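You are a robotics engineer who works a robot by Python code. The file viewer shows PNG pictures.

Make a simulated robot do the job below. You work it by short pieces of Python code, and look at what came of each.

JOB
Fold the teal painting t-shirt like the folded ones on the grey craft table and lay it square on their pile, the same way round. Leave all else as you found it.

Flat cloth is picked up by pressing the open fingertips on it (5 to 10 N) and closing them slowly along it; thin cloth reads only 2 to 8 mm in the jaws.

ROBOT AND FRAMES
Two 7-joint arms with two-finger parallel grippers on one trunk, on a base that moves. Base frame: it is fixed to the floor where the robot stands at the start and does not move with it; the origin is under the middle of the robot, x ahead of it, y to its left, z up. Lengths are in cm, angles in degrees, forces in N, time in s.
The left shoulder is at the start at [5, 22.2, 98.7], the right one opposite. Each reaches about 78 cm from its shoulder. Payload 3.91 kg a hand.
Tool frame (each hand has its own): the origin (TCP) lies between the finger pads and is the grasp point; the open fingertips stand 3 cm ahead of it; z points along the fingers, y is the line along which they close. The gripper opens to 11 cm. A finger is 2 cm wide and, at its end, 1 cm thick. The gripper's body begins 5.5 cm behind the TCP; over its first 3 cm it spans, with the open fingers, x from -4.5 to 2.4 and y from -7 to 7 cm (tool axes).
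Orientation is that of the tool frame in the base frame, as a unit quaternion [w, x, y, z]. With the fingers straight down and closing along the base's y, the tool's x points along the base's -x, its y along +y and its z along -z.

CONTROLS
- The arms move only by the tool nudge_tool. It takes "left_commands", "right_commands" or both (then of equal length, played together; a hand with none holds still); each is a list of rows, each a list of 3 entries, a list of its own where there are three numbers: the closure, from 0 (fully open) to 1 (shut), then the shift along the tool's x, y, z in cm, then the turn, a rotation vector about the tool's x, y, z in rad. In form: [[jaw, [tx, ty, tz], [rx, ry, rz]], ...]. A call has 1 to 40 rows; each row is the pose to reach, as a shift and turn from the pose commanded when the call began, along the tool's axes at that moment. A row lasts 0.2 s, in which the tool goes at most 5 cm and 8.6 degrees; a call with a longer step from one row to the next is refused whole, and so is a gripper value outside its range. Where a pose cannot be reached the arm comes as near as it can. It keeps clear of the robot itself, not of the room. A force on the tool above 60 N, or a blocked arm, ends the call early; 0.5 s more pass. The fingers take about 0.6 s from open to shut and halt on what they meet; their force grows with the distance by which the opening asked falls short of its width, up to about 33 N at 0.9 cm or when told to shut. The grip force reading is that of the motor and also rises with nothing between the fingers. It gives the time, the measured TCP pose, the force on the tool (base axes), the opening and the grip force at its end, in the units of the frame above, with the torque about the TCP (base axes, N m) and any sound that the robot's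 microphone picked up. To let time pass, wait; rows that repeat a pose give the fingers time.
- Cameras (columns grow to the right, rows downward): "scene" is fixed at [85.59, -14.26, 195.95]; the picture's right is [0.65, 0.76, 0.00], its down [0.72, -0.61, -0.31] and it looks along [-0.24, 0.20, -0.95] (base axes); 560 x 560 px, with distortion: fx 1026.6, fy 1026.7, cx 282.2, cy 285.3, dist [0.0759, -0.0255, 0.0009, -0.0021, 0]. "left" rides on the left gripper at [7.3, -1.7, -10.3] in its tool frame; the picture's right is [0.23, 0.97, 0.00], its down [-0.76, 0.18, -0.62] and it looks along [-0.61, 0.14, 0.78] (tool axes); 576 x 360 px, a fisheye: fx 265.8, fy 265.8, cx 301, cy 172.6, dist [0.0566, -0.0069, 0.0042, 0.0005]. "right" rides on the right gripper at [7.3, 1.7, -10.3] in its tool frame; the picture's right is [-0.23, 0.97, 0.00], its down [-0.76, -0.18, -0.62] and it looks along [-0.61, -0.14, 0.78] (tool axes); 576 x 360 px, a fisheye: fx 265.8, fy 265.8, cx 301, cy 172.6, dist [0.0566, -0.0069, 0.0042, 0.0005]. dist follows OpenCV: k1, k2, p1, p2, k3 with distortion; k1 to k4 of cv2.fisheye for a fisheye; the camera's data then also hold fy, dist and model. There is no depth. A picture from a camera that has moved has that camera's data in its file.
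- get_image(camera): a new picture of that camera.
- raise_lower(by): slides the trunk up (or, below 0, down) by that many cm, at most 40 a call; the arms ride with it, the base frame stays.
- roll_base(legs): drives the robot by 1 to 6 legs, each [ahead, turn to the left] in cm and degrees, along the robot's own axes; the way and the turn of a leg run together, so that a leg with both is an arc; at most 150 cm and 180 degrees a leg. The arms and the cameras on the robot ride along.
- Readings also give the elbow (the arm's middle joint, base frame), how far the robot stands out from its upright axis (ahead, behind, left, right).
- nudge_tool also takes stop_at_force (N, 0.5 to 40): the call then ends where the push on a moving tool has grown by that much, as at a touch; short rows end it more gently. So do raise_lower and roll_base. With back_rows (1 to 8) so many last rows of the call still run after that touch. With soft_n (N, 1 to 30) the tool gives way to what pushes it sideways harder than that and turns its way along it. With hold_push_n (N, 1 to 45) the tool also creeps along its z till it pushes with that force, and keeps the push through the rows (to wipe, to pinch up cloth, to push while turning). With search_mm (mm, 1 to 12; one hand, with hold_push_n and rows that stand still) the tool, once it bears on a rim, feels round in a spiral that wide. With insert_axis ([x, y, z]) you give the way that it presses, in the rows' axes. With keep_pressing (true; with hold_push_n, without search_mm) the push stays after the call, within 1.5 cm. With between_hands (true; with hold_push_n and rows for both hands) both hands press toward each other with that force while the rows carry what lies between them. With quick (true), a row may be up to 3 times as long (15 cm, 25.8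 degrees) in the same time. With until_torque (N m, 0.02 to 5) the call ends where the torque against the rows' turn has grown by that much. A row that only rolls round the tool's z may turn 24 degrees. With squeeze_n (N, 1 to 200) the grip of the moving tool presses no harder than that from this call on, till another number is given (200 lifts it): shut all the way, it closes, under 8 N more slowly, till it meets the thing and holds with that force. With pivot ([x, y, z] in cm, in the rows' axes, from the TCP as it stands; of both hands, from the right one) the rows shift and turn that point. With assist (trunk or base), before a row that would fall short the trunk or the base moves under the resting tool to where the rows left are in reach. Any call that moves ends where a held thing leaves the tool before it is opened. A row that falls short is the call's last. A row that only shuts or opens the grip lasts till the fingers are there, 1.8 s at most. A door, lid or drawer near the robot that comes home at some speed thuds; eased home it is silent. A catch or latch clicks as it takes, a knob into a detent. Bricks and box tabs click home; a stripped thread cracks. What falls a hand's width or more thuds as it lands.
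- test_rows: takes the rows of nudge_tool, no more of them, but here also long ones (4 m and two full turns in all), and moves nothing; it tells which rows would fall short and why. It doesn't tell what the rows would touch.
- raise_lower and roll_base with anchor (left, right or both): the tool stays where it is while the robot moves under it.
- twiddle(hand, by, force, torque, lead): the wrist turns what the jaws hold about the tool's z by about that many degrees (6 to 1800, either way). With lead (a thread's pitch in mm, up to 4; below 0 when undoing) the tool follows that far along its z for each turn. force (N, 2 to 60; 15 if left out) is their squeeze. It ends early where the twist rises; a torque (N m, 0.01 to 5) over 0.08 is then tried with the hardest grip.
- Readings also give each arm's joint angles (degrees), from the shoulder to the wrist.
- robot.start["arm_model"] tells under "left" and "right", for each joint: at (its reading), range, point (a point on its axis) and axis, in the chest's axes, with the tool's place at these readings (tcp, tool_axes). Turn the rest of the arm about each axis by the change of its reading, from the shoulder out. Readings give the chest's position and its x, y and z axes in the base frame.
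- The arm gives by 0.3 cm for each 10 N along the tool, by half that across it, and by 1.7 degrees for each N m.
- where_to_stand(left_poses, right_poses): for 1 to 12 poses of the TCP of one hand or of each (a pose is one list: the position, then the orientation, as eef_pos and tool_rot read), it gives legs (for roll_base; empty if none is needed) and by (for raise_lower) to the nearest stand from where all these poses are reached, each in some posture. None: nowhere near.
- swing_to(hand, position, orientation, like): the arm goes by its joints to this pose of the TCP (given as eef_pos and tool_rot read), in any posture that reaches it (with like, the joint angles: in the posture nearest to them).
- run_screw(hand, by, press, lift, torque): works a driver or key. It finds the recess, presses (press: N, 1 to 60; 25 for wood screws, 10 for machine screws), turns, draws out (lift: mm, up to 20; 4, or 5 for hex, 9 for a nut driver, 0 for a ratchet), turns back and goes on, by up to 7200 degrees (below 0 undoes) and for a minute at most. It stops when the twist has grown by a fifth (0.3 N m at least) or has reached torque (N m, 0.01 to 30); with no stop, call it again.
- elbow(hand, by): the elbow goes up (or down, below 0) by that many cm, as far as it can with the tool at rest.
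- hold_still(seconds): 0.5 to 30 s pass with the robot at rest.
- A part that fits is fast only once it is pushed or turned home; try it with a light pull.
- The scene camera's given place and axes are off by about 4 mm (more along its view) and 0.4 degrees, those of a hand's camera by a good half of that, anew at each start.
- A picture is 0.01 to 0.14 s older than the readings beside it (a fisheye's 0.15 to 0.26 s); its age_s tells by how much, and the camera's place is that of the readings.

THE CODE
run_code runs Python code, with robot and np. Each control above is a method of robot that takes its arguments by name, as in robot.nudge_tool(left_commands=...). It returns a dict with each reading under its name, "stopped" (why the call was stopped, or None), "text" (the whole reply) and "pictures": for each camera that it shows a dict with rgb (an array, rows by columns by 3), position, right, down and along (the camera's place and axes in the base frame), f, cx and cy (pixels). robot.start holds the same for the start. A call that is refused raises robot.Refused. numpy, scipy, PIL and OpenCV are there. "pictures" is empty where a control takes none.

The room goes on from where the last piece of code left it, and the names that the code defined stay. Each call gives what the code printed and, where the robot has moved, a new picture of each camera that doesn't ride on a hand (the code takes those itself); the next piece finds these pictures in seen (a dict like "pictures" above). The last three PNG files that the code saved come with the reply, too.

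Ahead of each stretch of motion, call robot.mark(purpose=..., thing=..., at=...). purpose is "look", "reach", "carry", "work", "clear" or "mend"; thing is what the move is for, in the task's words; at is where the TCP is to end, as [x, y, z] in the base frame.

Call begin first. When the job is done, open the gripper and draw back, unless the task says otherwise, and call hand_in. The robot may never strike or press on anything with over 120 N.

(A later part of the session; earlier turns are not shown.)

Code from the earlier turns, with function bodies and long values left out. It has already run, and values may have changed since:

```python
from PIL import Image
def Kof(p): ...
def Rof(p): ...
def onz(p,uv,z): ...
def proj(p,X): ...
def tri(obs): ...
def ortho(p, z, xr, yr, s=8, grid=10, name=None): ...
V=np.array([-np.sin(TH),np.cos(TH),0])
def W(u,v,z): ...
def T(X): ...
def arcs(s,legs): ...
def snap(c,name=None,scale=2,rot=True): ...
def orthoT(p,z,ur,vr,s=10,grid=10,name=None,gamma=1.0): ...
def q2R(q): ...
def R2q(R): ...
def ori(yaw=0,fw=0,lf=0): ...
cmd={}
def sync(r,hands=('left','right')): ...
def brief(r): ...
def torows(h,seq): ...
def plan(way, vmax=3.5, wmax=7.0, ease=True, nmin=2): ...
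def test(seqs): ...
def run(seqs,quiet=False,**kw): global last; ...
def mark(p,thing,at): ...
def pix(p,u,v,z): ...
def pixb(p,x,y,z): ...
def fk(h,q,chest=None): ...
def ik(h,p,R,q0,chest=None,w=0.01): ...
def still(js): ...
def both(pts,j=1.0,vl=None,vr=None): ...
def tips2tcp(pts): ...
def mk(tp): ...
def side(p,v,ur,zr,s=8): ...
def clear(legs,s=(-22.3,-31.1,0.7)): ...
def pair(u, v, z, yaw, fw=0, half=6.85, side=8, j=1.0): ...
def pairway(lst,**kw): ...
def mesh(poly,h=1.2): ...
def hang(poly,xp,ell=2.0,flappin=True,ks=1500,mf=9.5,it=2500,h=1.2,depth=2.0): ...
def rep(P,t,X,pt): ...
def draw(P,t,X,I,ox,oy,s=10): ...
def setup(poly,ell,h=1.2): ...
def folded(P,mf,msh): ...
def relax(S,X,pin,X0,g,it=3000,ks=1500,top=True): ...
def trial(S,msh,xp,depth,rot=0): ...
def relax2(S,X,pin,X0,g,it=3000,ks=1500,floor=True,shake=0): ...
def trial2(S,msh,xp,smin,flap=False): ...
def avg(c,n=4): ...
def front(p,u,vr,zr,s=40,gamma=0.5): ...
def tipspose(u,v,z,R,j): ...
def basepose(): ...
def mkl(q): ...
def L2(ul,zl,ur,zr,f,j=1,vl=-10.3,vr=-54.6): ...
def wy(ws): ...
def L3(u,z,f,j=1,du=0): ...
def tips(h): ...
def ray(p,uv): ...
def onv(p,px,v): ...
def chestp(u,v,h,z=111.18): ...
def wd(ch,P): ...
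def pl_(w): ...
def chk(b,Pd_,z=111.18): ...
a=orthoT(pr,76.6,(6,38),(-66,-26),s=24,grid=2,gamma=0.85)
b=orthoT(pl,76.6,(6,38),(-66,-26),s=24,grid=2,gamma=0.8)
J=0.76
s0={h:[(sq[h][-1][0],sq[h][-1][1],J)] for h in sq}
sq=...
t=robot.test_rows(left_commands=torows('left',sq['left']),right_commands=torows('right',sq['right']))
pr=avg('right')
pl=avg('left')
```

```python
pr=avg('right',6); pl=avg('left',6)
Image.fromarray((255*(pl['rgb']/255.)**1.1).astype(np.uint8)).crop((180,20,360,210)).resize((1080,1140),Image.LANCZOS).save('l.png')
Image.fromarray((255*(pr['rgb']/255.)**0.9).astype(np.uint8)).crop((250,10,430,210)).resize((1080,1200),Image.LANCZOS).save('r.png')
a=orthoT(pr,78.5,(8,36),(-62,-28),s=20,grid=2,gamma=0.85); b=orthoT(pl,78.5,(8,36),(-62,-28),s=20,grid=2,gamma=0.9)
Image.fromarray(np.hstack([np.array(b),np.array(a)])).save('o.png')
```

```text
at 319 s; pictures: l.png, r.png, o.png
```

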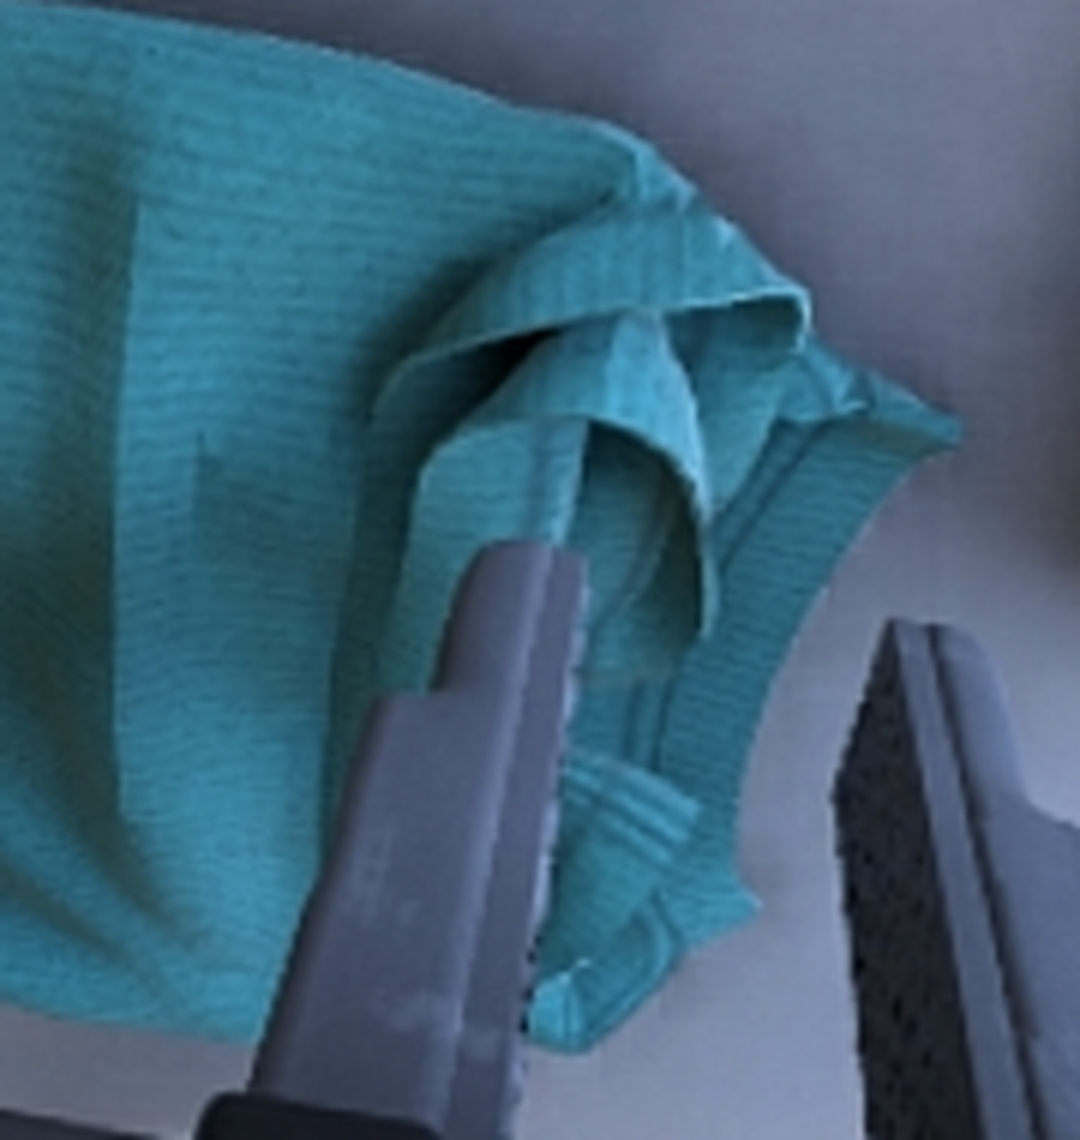

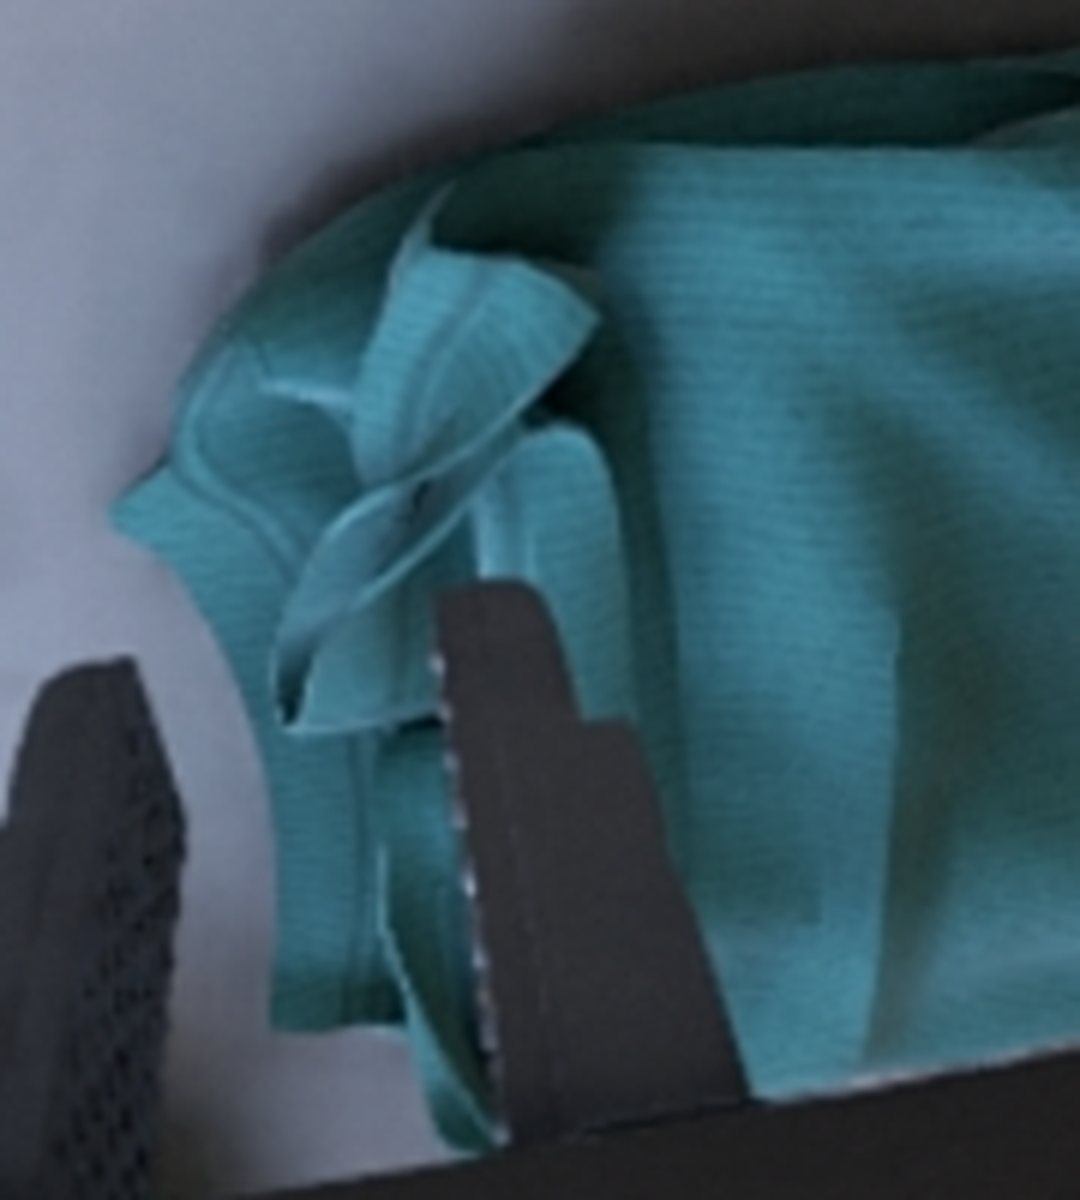

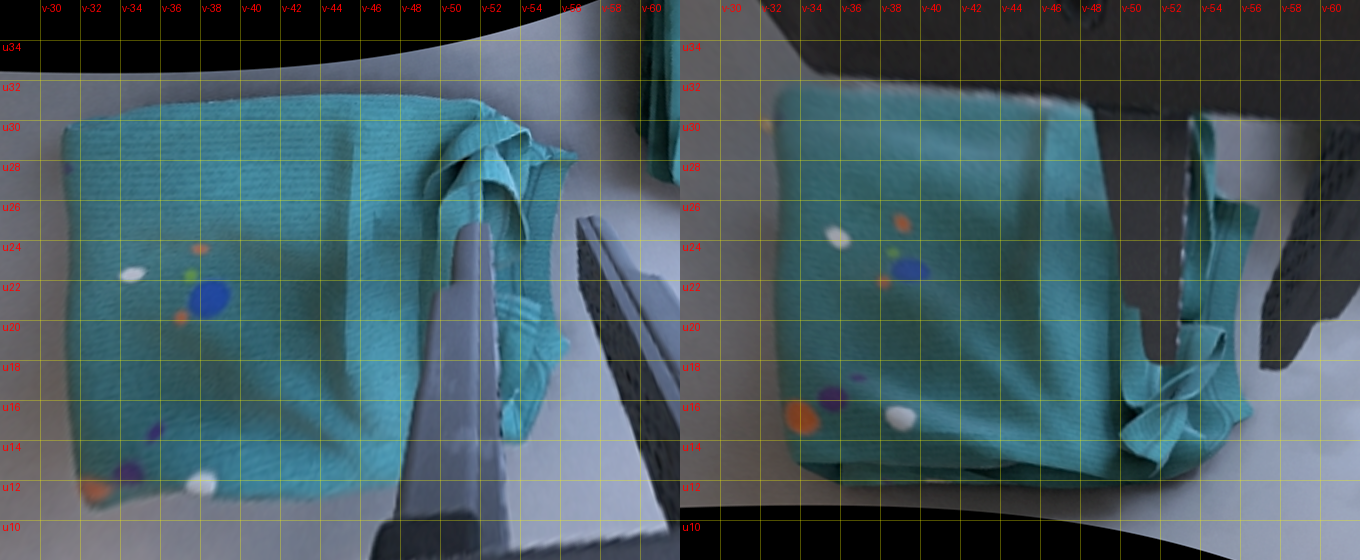

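```python
J0=1-1.4/11
mark('reach','hem of the teal t-shirt (stroke flat)',pair(21.6,-47.0,77.4,-90,3,half=5,side=14)['left'][0])
w=[pair(21.6,-48.5,84,-90,0,half=5.8,side=11,j=J0),pair(21.6,-46.6,81,-90,3,half=5.1,side=14,j=J0),pair(21.6,-46.7,78.2,-90,3,half=5.1,side=14,j=J0)]
sq=plan({h:[p[h] for p in w] for h in ('left','right')},vmax=2.2,wmax=5)
t=robot.test_rows(left_commands=torows('left',sq['left']),right_commands=torows('right',sq['right'])); print(t['text'][:900])
if 'every row' in t['text']:
    r=run(sq,quiet=True)
    r=run(still([J0]*9),hold_push_n=5,keep_pressing=True)
    print(tips('left'),tips('right'))
    pr=avg('right'); pl=avg('left')
    Image.fromarray((255*(pl['rgb']/255.)**0.9).astype(np.uint8)).resize((1152,720),Image.LANCZOS).save('l.png')
    Image.fromarray((255*(pr['rgb']/255.)**0.8).astype(np.uint8)).resize((1152,720),Image.LANCZOS).save('r.png')
```

```text
every row is in reach
t 322.8 stopped None
left uvz [ 27.27 -46.55  80.71] F [2.1, -0.3, 3.1] w 1.36 g 0.1 q [80.7, 28.4, -98.7, 78.2, 98.8, -77.1, -109.9] elb [ 22. -19. 106.]
right uvz [ 15.99 -46.55  80.14] F [1.1, 1.2, 4.3] w 1.38 g 0.0 q [63.8, 4.2, -89.0, 98.4, 49.8, -90.9, 70.1] elb [  0. -72.  98.]
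  > left joints allow a turn about the tool's z of: [60.0, -300.0]
  > right joints allow a turn about the tool's z of: [140.0, -260.0]
[ 26.57 -46.7   77.8 ] [ 16.71 -46.7   77.23]
at 323 s; pictures: scene, l.png, r.png
```

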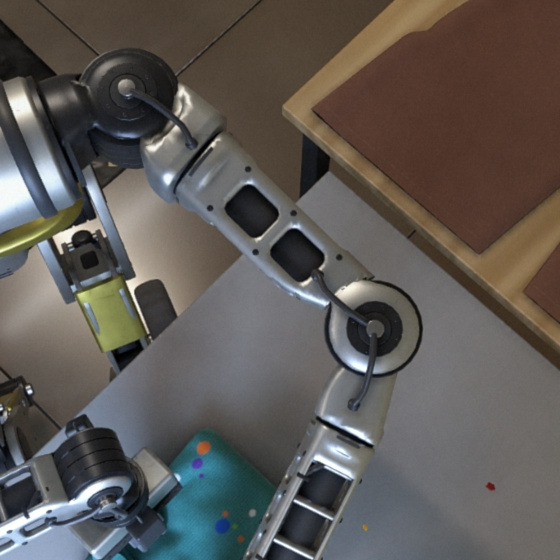

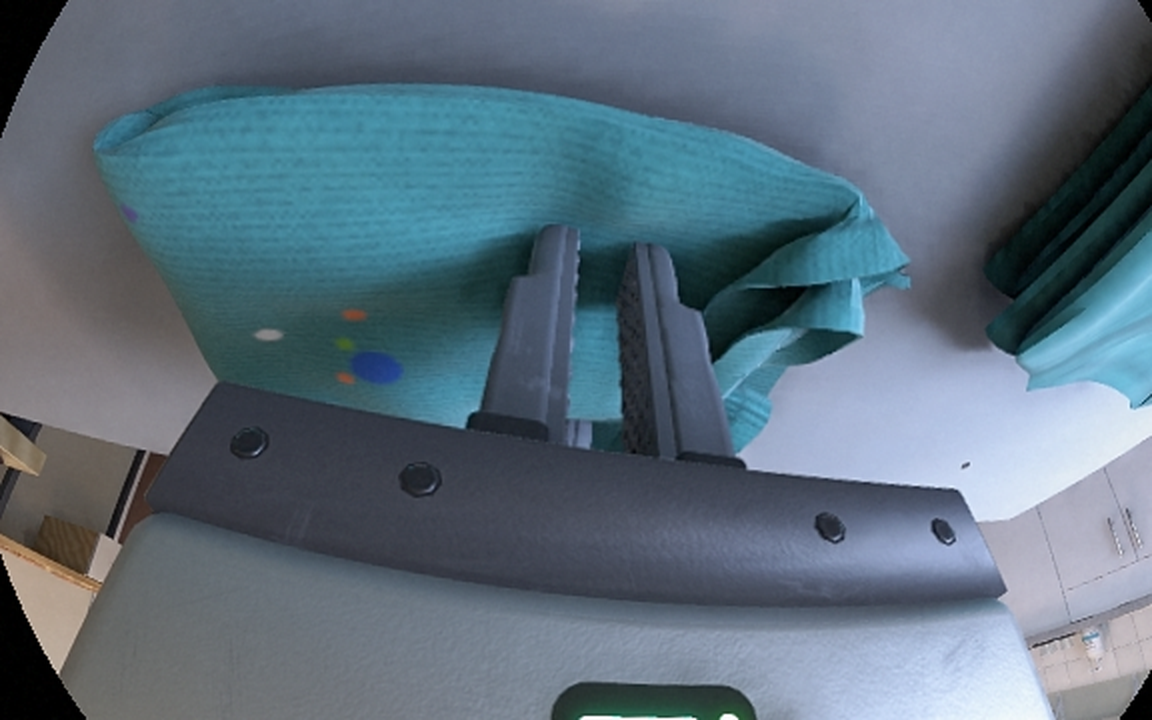

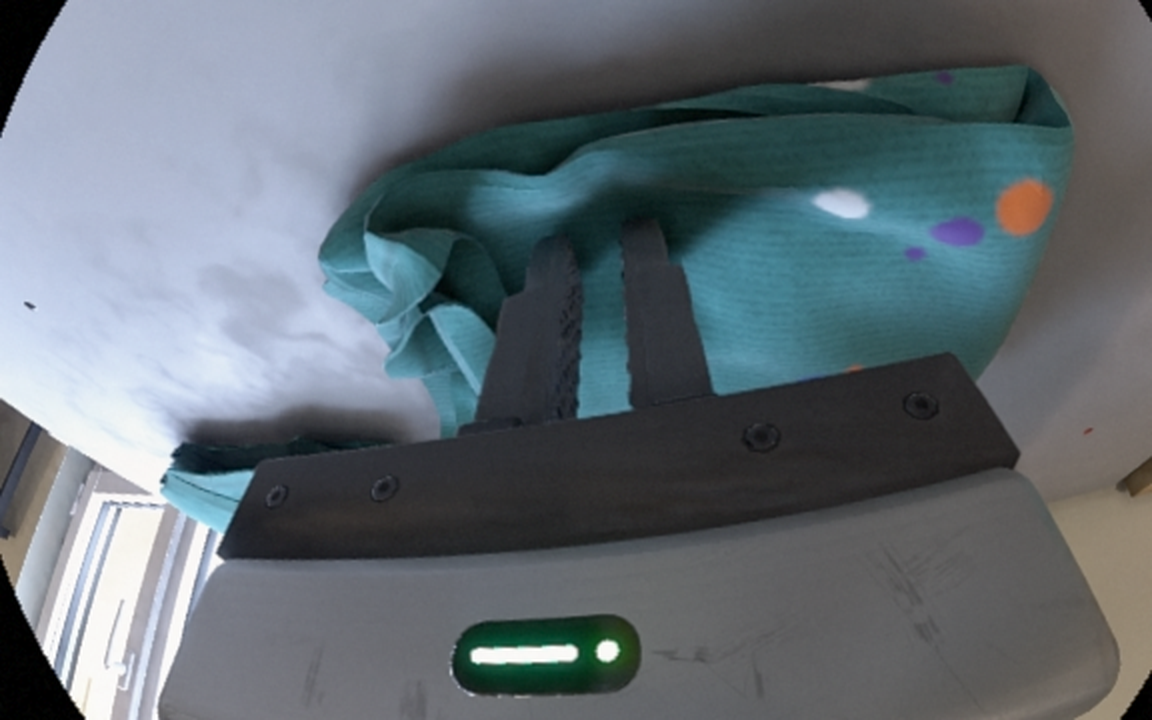

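```python
mark('work','hem of the teal t-shirt (stroke flat)',cmd['left'][0]-4.2*V)
ws=list(np.linspace(1.4,9.8,13)[1:])+[9.8]
seq={}
for h in ('left','right'):
    p,R=cmd[h]; y=R.apply([0,1,0]); y=y*np.sign(-(y@V))
    seq[h]=[(p+y*(w-1.4)/2,R,1-w/11) for w in ws]
t=robot.test_rows(left_commands=torows('left',seq['left']),right_commands=torows('right',seq['right'])); print(t['text'][:900])
if 'every row' in t['text']:
    r=run(seq,hold_push_n=5)
    print(tips('left'),tips('right'))
    pr=avg('right'); pl=avg('left')
    Image.fromarray((255*(pl['rgb']/255.)**0.9).astype(np.uint8)).resize((1152,720),Image.LANCZOS).save('l.png')
    Image.fromarray((255*(pr['rgb']/255.)**0.8).astype(np.uint8)).resize((1152,720),Image.LANCZOS).save('r.png')
```

```text
every row is in reach
t 325.8 stopped None
left uvz [ 27.15 -50.76  80.46] F [1.2, 1.5, 4.5] w 9.83 g 0.1 q [79.8, 20.0, -97.5, 69.5, 98.9, -78.5, -110.1] elb [ 22. -24. 106.]
right uvz [ 16.05 -50.66  80.26] F [3.0, 3.7, 4.1] w 9.88 g 0.8 q [64.1, 11.8, -87.7, 102.6, 50.5, -89.1, 66.5] elb [ -1. -76.  98.]
  > left joints allow a turn about the tool's z of: [60.0, -300.0]
  > right joints allow a turn about the tool's z of: [140.0, -260.0]
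[ 26.43 -50.88  77.55] [ 16.79 -50.79  77.36]
at 326 s; pictures: scene, l.png, r.png
```

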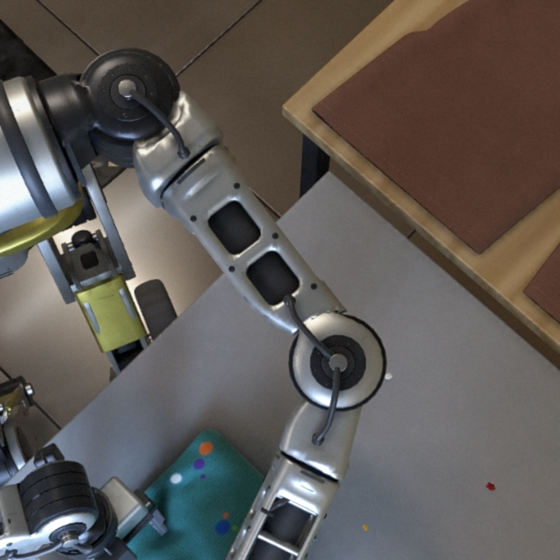

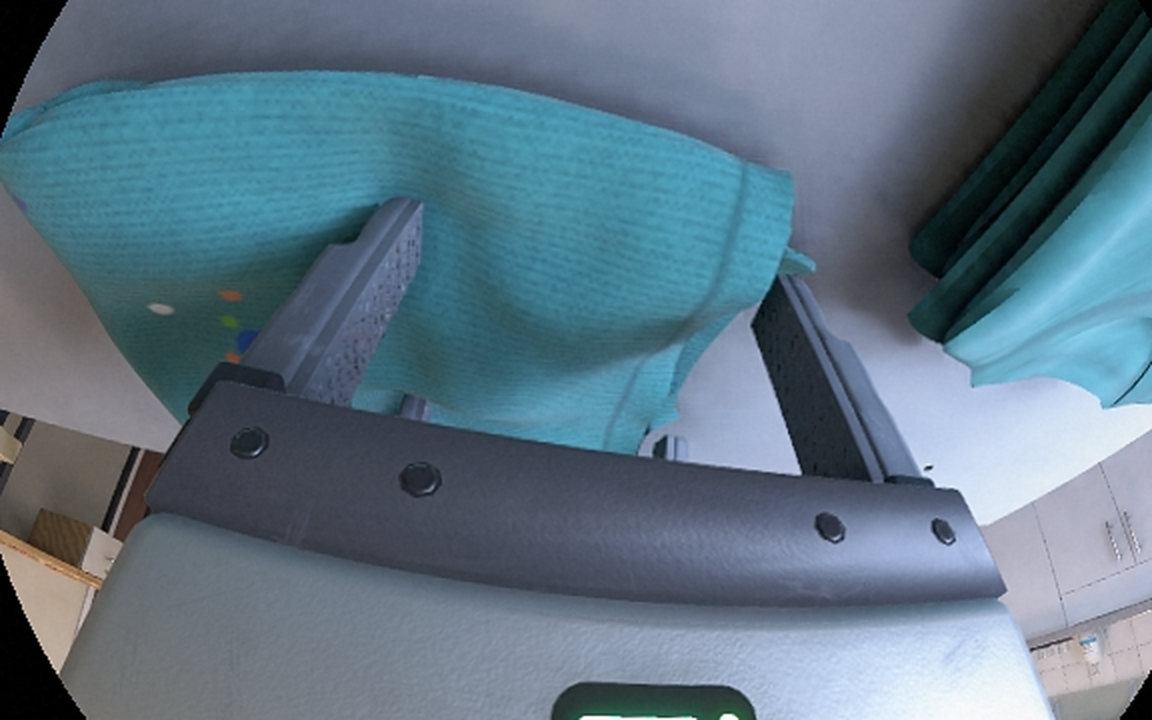

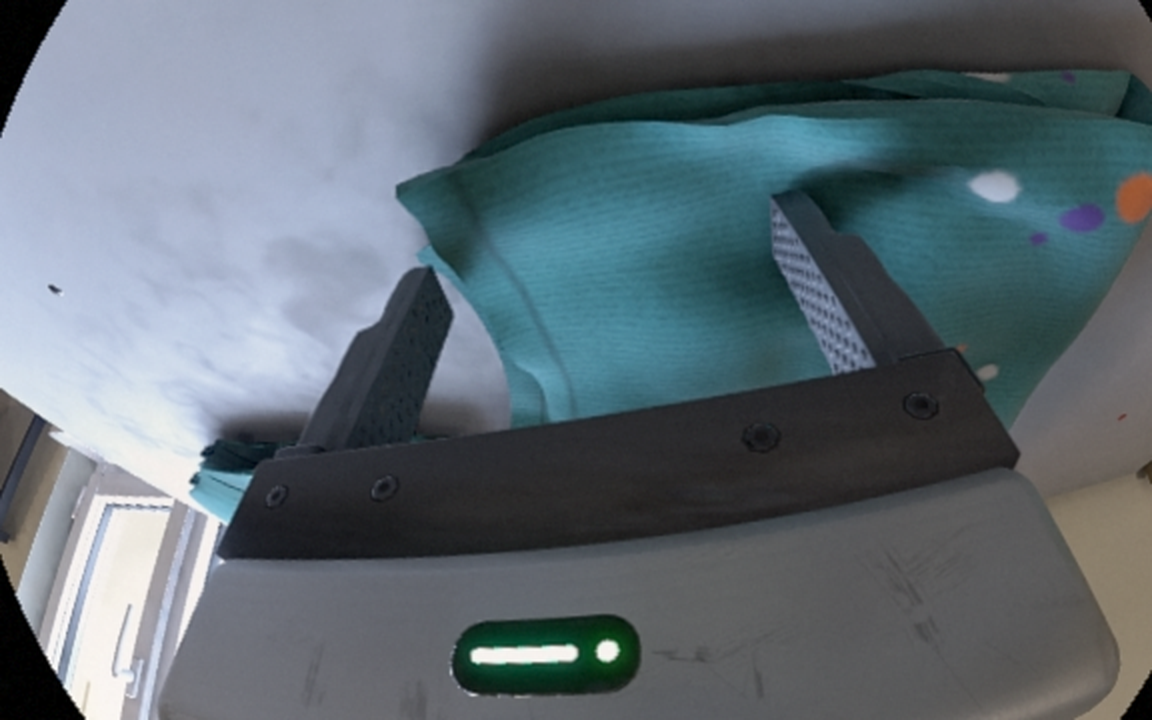

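```python
JC=1-5.8/11
mark('reach','collar end of the folded teal t-shirt',pair(21.6,-51.4,77.2,-90,0,half=6.8)['left'][0])
j1=1-9.8/11
w=[pair(21.6,-51.2,80.3,-90,2,half=5.2,side=13,j=j1),pair(21.6,-51.4,83,-90,0,half=6.8,side=8,j=JC)]
sq=plan({h:[p[h] for p in w] for h in ('left','right')},vmax=1.8,wmax=5)
r=run(sq); sync(r)
print(tips('left'),tips('right'))
pr=avg('right',6); pl=avg('left',6)
Image.fromarray((255*(pl['rgb']/255.)**0.9).astype(np.uint8)).resize((1152,720),Image.LANCZOS).save('l.png')
Image.fromarray((255*(pr['rgb']/255.)**0.8).astype(np.uint8)).resize((1152,720),Image.LANCZOS).save('r.png')
a=orthoT(pr,77.5,(8,36),(-62,-28),s=20,grid=2,gamma=0.85); b=orthoT(pl,77.5,(8,36),(-62,-28),s=20,grid=2,gamma=0.9)
Image.fromarray(np.hstack([np.array(b),np.array(a)])).save('o.png')
```

```text
t 327.4 stopped None
left uvz [ 28.82 -51.42  85.81] F [1.3, 2.0, 0.6] w 5.8 g 0.0 q [85.9, 19.4, -96.2, 71.3, 96.9, -83.4, -106.5] elb [ 22. -24. 109.]
right uvz [ 14.46 -51.55  85.78] F [3.6, -0.1, -3.4] w 5.75 g 0.0 q [67.7, 13.3, -80.2, 106.3, 62.7, -97.5, 66.0] elb [ -1. -77. 100.]
  > left joints allow a turn about the tool's z of: [60.0, -280.0]
  > right joints allow a turn about the tool's z of: [120.0, -240.0]
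[ 28.38 -51.45  82.84] [ 14.86 -51.59  82.81]
at 327 s; pictures: scene, l.png, r.png, o.png
```

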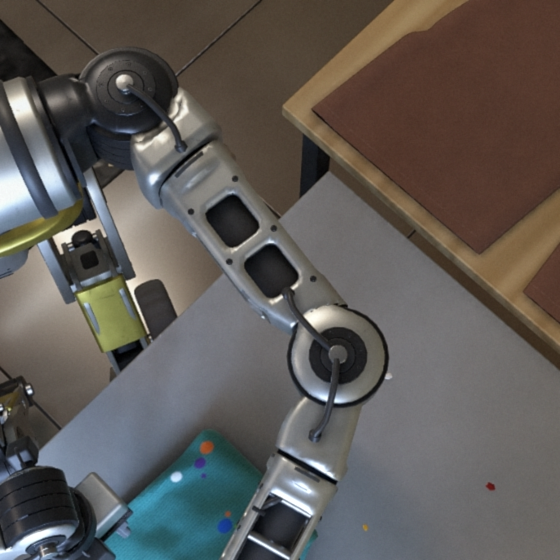

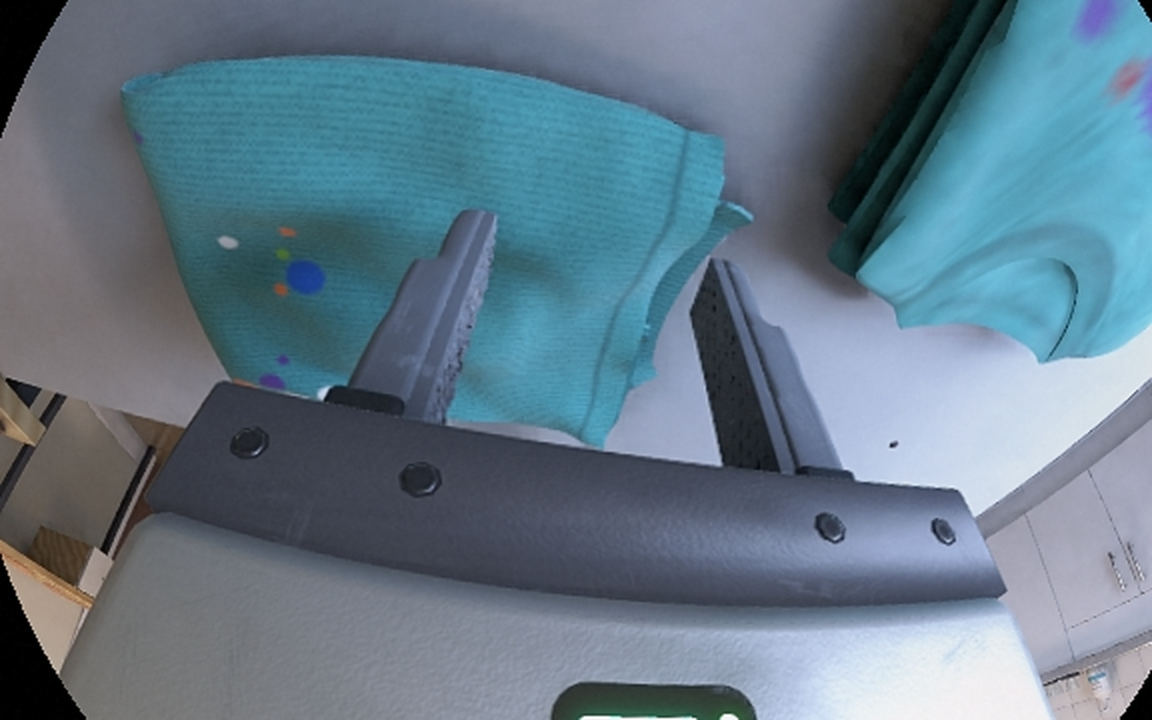

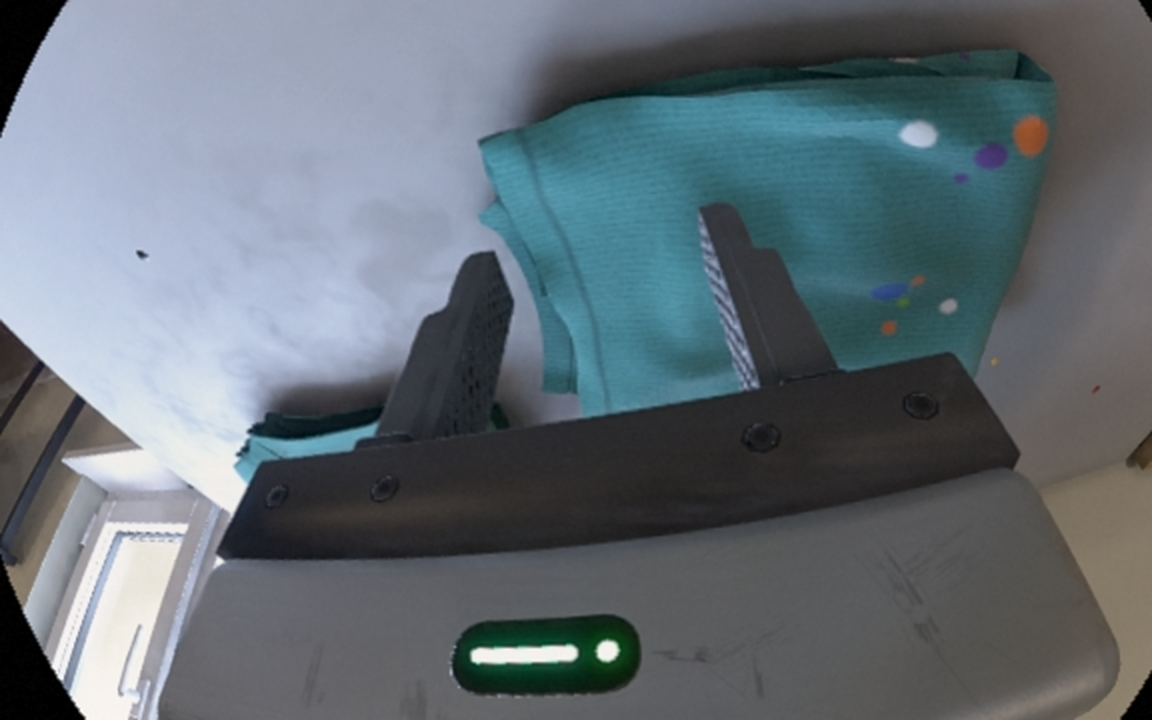

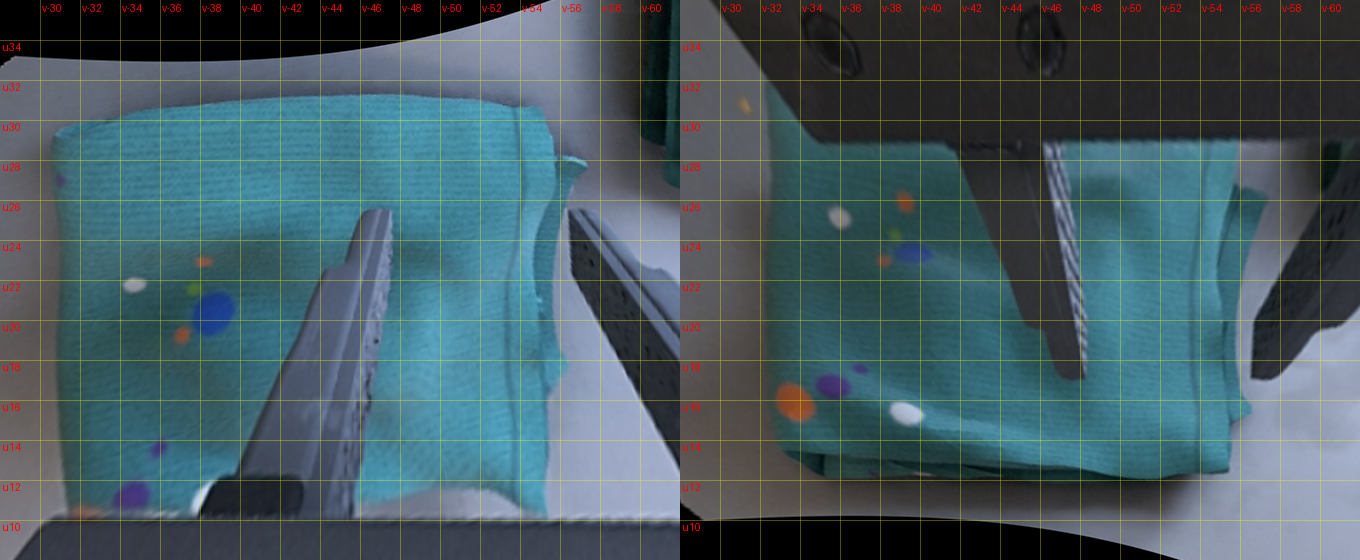

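```python
P=pair(21.75,-51.1,78.0,-90,0,half=6.6,side=6,j=JC)
sq=plan({h:[P[h]] for h in P},vmax=2.0,wmax=5)
ex={h:[(P[h][0]+1.5*P[h][1].apply([0,0,1]),P[h][1],JC)] for h in P}
t=robot.test_rows(left_commands=torows('left',sq['left']+ex['left']),right_commands=torows('right',sq['right']+ex['right'])); print(t['text'][:900])
if 'every row' in t['text']:
    r=run(sq,quiet=True)
    r=run(still([JC]*12),hold_push_n=10,keep_pressing=True)
    print(tips('left'),tips('right'))
    pr=avg('right'); pl=avg('left')
    Image.fromarray((255*(pl['rgb']/255.)**0.9).astype(np.uint8)).resize((1152,720),Image.LANCZOS).save('l.png')
    Image.fromarray((255*(pr['rgb']/255.)**0.8).astype(np.uint8)).resize((1152,720),Image.LANCZOS).save('r.png')
```

```text
every row is in reach
t 331.5 stopped None
left uvz [ 28.6  -51.05  79.91] F [1.0, 0.5, 9.2] w 5.78 g 0.0 q [81.2, 18.2, -100.3, 70.2, 92.1, -76.7, -105.8] elb [ 22. -25. 106.]
right uvz [ 14.97 -50.98  79.73] F [2.1, -2.5, 10.5] w 5.75 g 0.0 q [62.1, 12.3, -84.2, 99.8, 57.6, -90.7, 62.7] elb [ -2. -76.  98.]
  > left joints allow a turn about the tool's z of: [60.0, -280.0]
  > right joints allow a turn about the tool's z of: [140.0, -240.0]
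[ 28.3  -51.04  76.92] [ 15.31 -50.97  76.75]
at 332 s; pictures: scene, l.png, r.png
```

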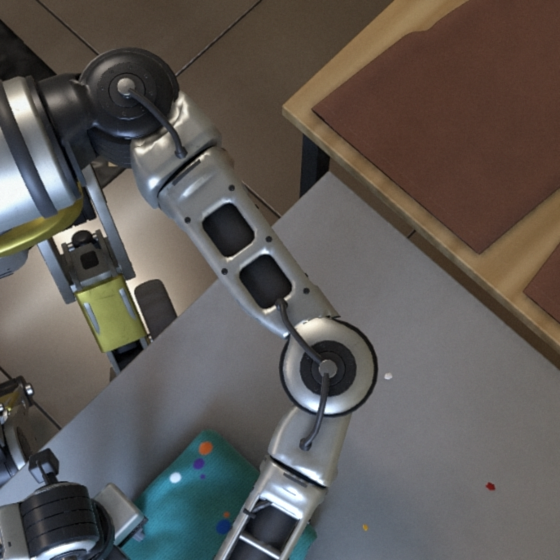

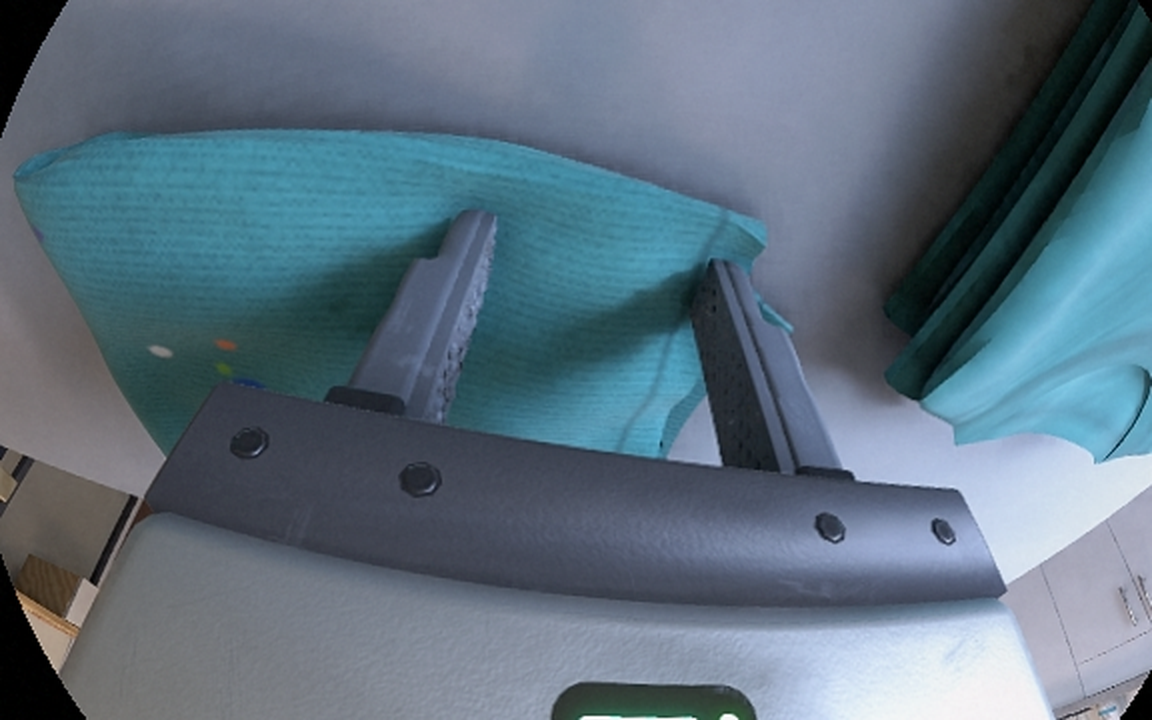

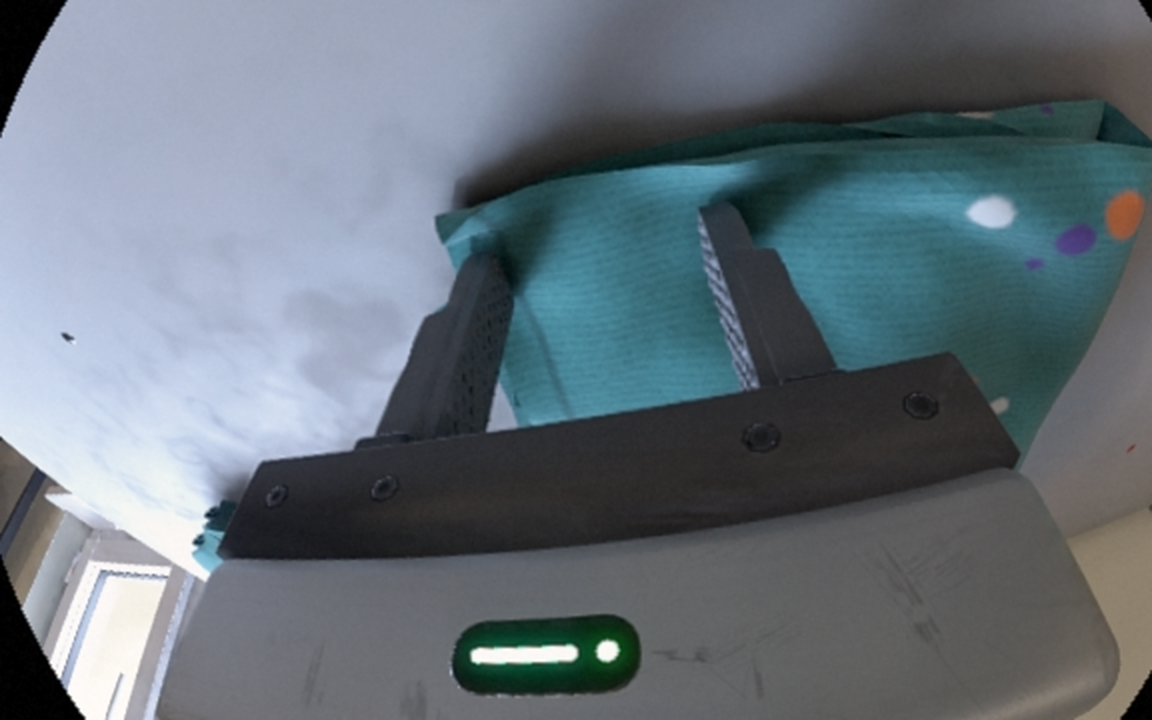

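```python
mark('work','collar end of the folded teal t-shirt (pinch)',cmd['left'][0])
r=run(still([0.54,0.61,0.68,0.75,1,1,1,1]),hold_push_n=10)
print(tips('left'),tips('right'))
pr=avg('right'); pl=avg('left')
Image.fromarray((255*(pl['rgb']/255.)**0.9).astype(np.uint8)).resize((1152,720),Image.LANCZOS).save('l.png')
Image.fromarray((255*(pr['rgb']/255.)**0.8).astype(np.uint8)).resize((1152,720),Image.LANCZOS).save('r.png')
```

```text
t 335.1 stopped None
left uvz [ 28.52 -51.09  79.88] F [0.8, 1.6, 9.1] w 1.1 g 30.7 q [81.1, 18.0, -100.2, 70.0, 91.9, -76.9, -105.8] elb [ 22. -25. 106.]
right uvz [ 15.06 -51.03  79.81] F [1.5, 0.4, 10.5] w 0.85 g 20.5 q [62.2, 12.3, -84.0, 99.5, 57.7, -90.8, 62.1] elb [ -2. -76.  98.]
  > left joints allow a turn about the tool's z of: [60.0, -280.0]
  > right joints allow a turn about the tool's z of: [140.0, -240.0]
[ 28.22 -51.07  76.89] [ 15.39 -51.01  76.83]
at 335 s; pictures: scene, l.png, r.png
```

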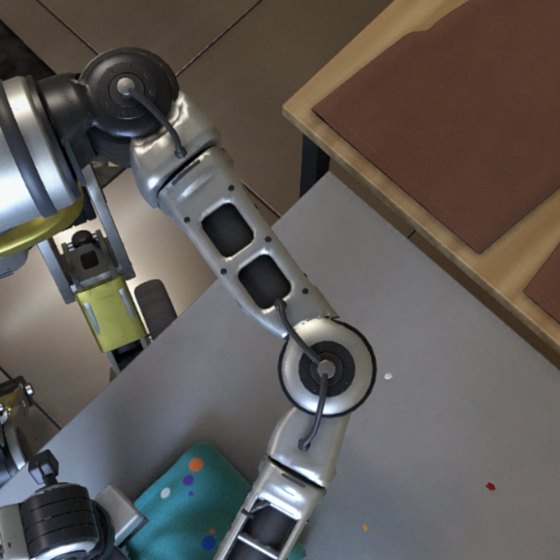

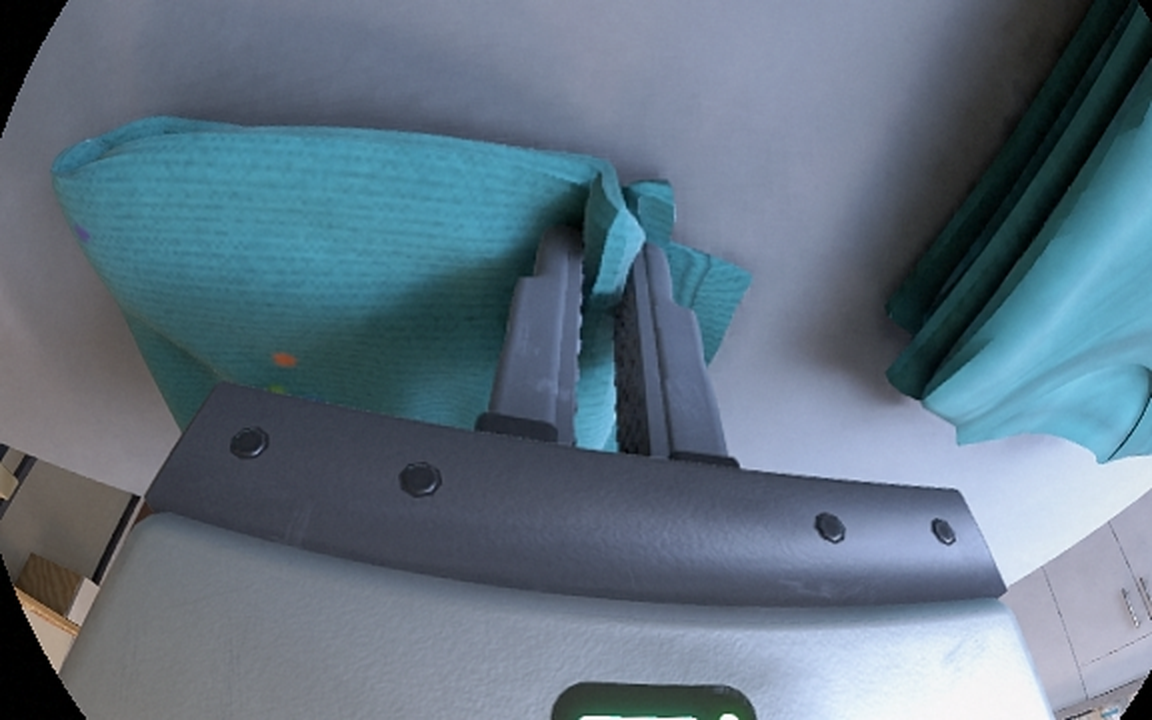

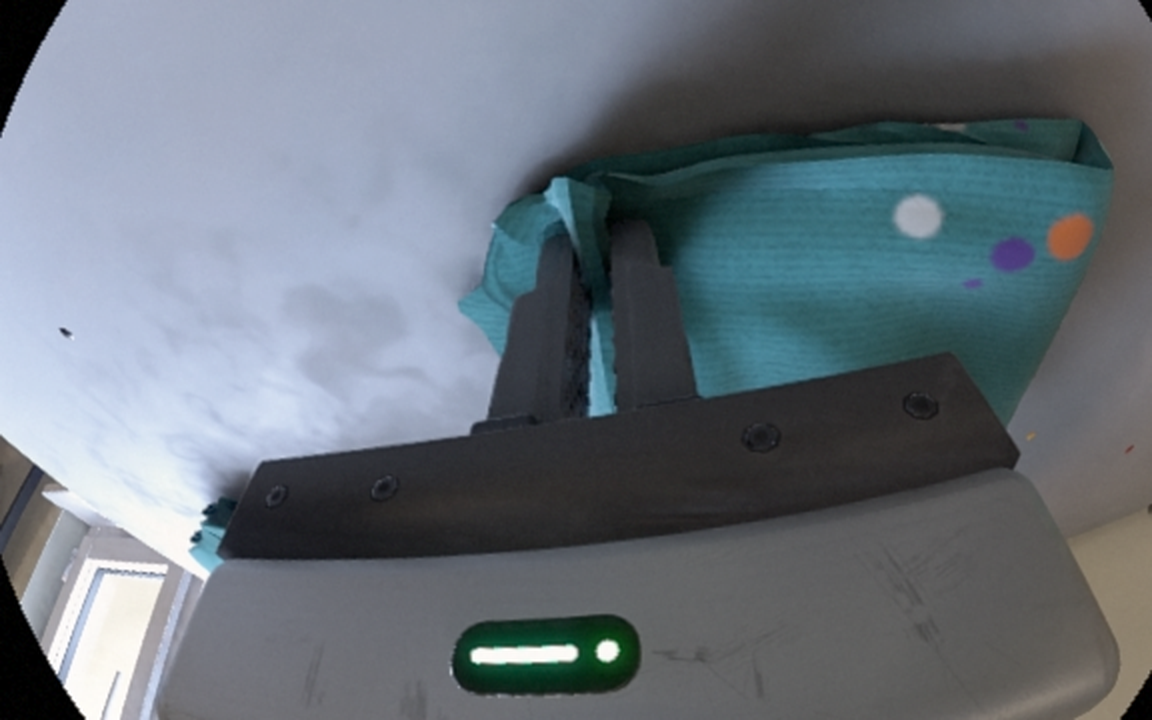

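```python
for nm,p,px in [('far tip',pl,(752/2,272/2)),('near tip',pr,(458/2,305/2))]: print(nm,T(onz(p,[px],76.4)).round(1))
mark('carry','folded teal t-shirt',pair(21.8,-49.5,83,-90,0,half=6.45,side=6)['left'][0])
sq=plan(pairway([(21.8,-50.8,79.5,-90,0),(21.8,-49.3,83.5,-90,0)],half=6.45,side=6),vmax=1.4,wmax=5)
r=run(sq); sync(r)
print(tips('left'),tips('right'))
pr=avg('right'); pl=avg('left')
Image.fromarray((255*(pl['rgb']/255.)**0.9).astype(np.uint8)).resize((1152,720),Image.LANCZOS).save('l.png')
Image.fromarray((255*(pr['rgb']/255.)**0.8).astype(np.uint8)).resize((1152,720),Image.LANCZOS).save('r.png')
```

```text
far tip [[ 28.5 -55.6  76.4]]
near tip [[ 16.1 -55.9  76.4]]
t 336.9 stopped None
left uvz [ 28.53 -49.22  86.02] F [1.7, 2.0, -0.8] w 1.09 g 29.9 q [86.6, 24.2, -96.6, 79.0, 94.1, -82.6, -103.4] elb [ 22. -22. 109.]
right uvz [ 15.   -49.28  86.  ] F [1.4, 0.4, -2.9] w 0.77 g 18.1 q [67.2, 8.5, -78.9, 101.9, 63.7, -99.1, 65.6] elb [  0. -75. 100.]
  > left joints allow a turn about the tool's z of: [60.0, -280.0]
  > right joints allow a turn about the tool's z of: [110.0, -240.0]
[ 28.23 -49.23  83.04] [ 15.31 -49.29  83.02]
at 337 s; pictures: scene, l.png, r.png
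```

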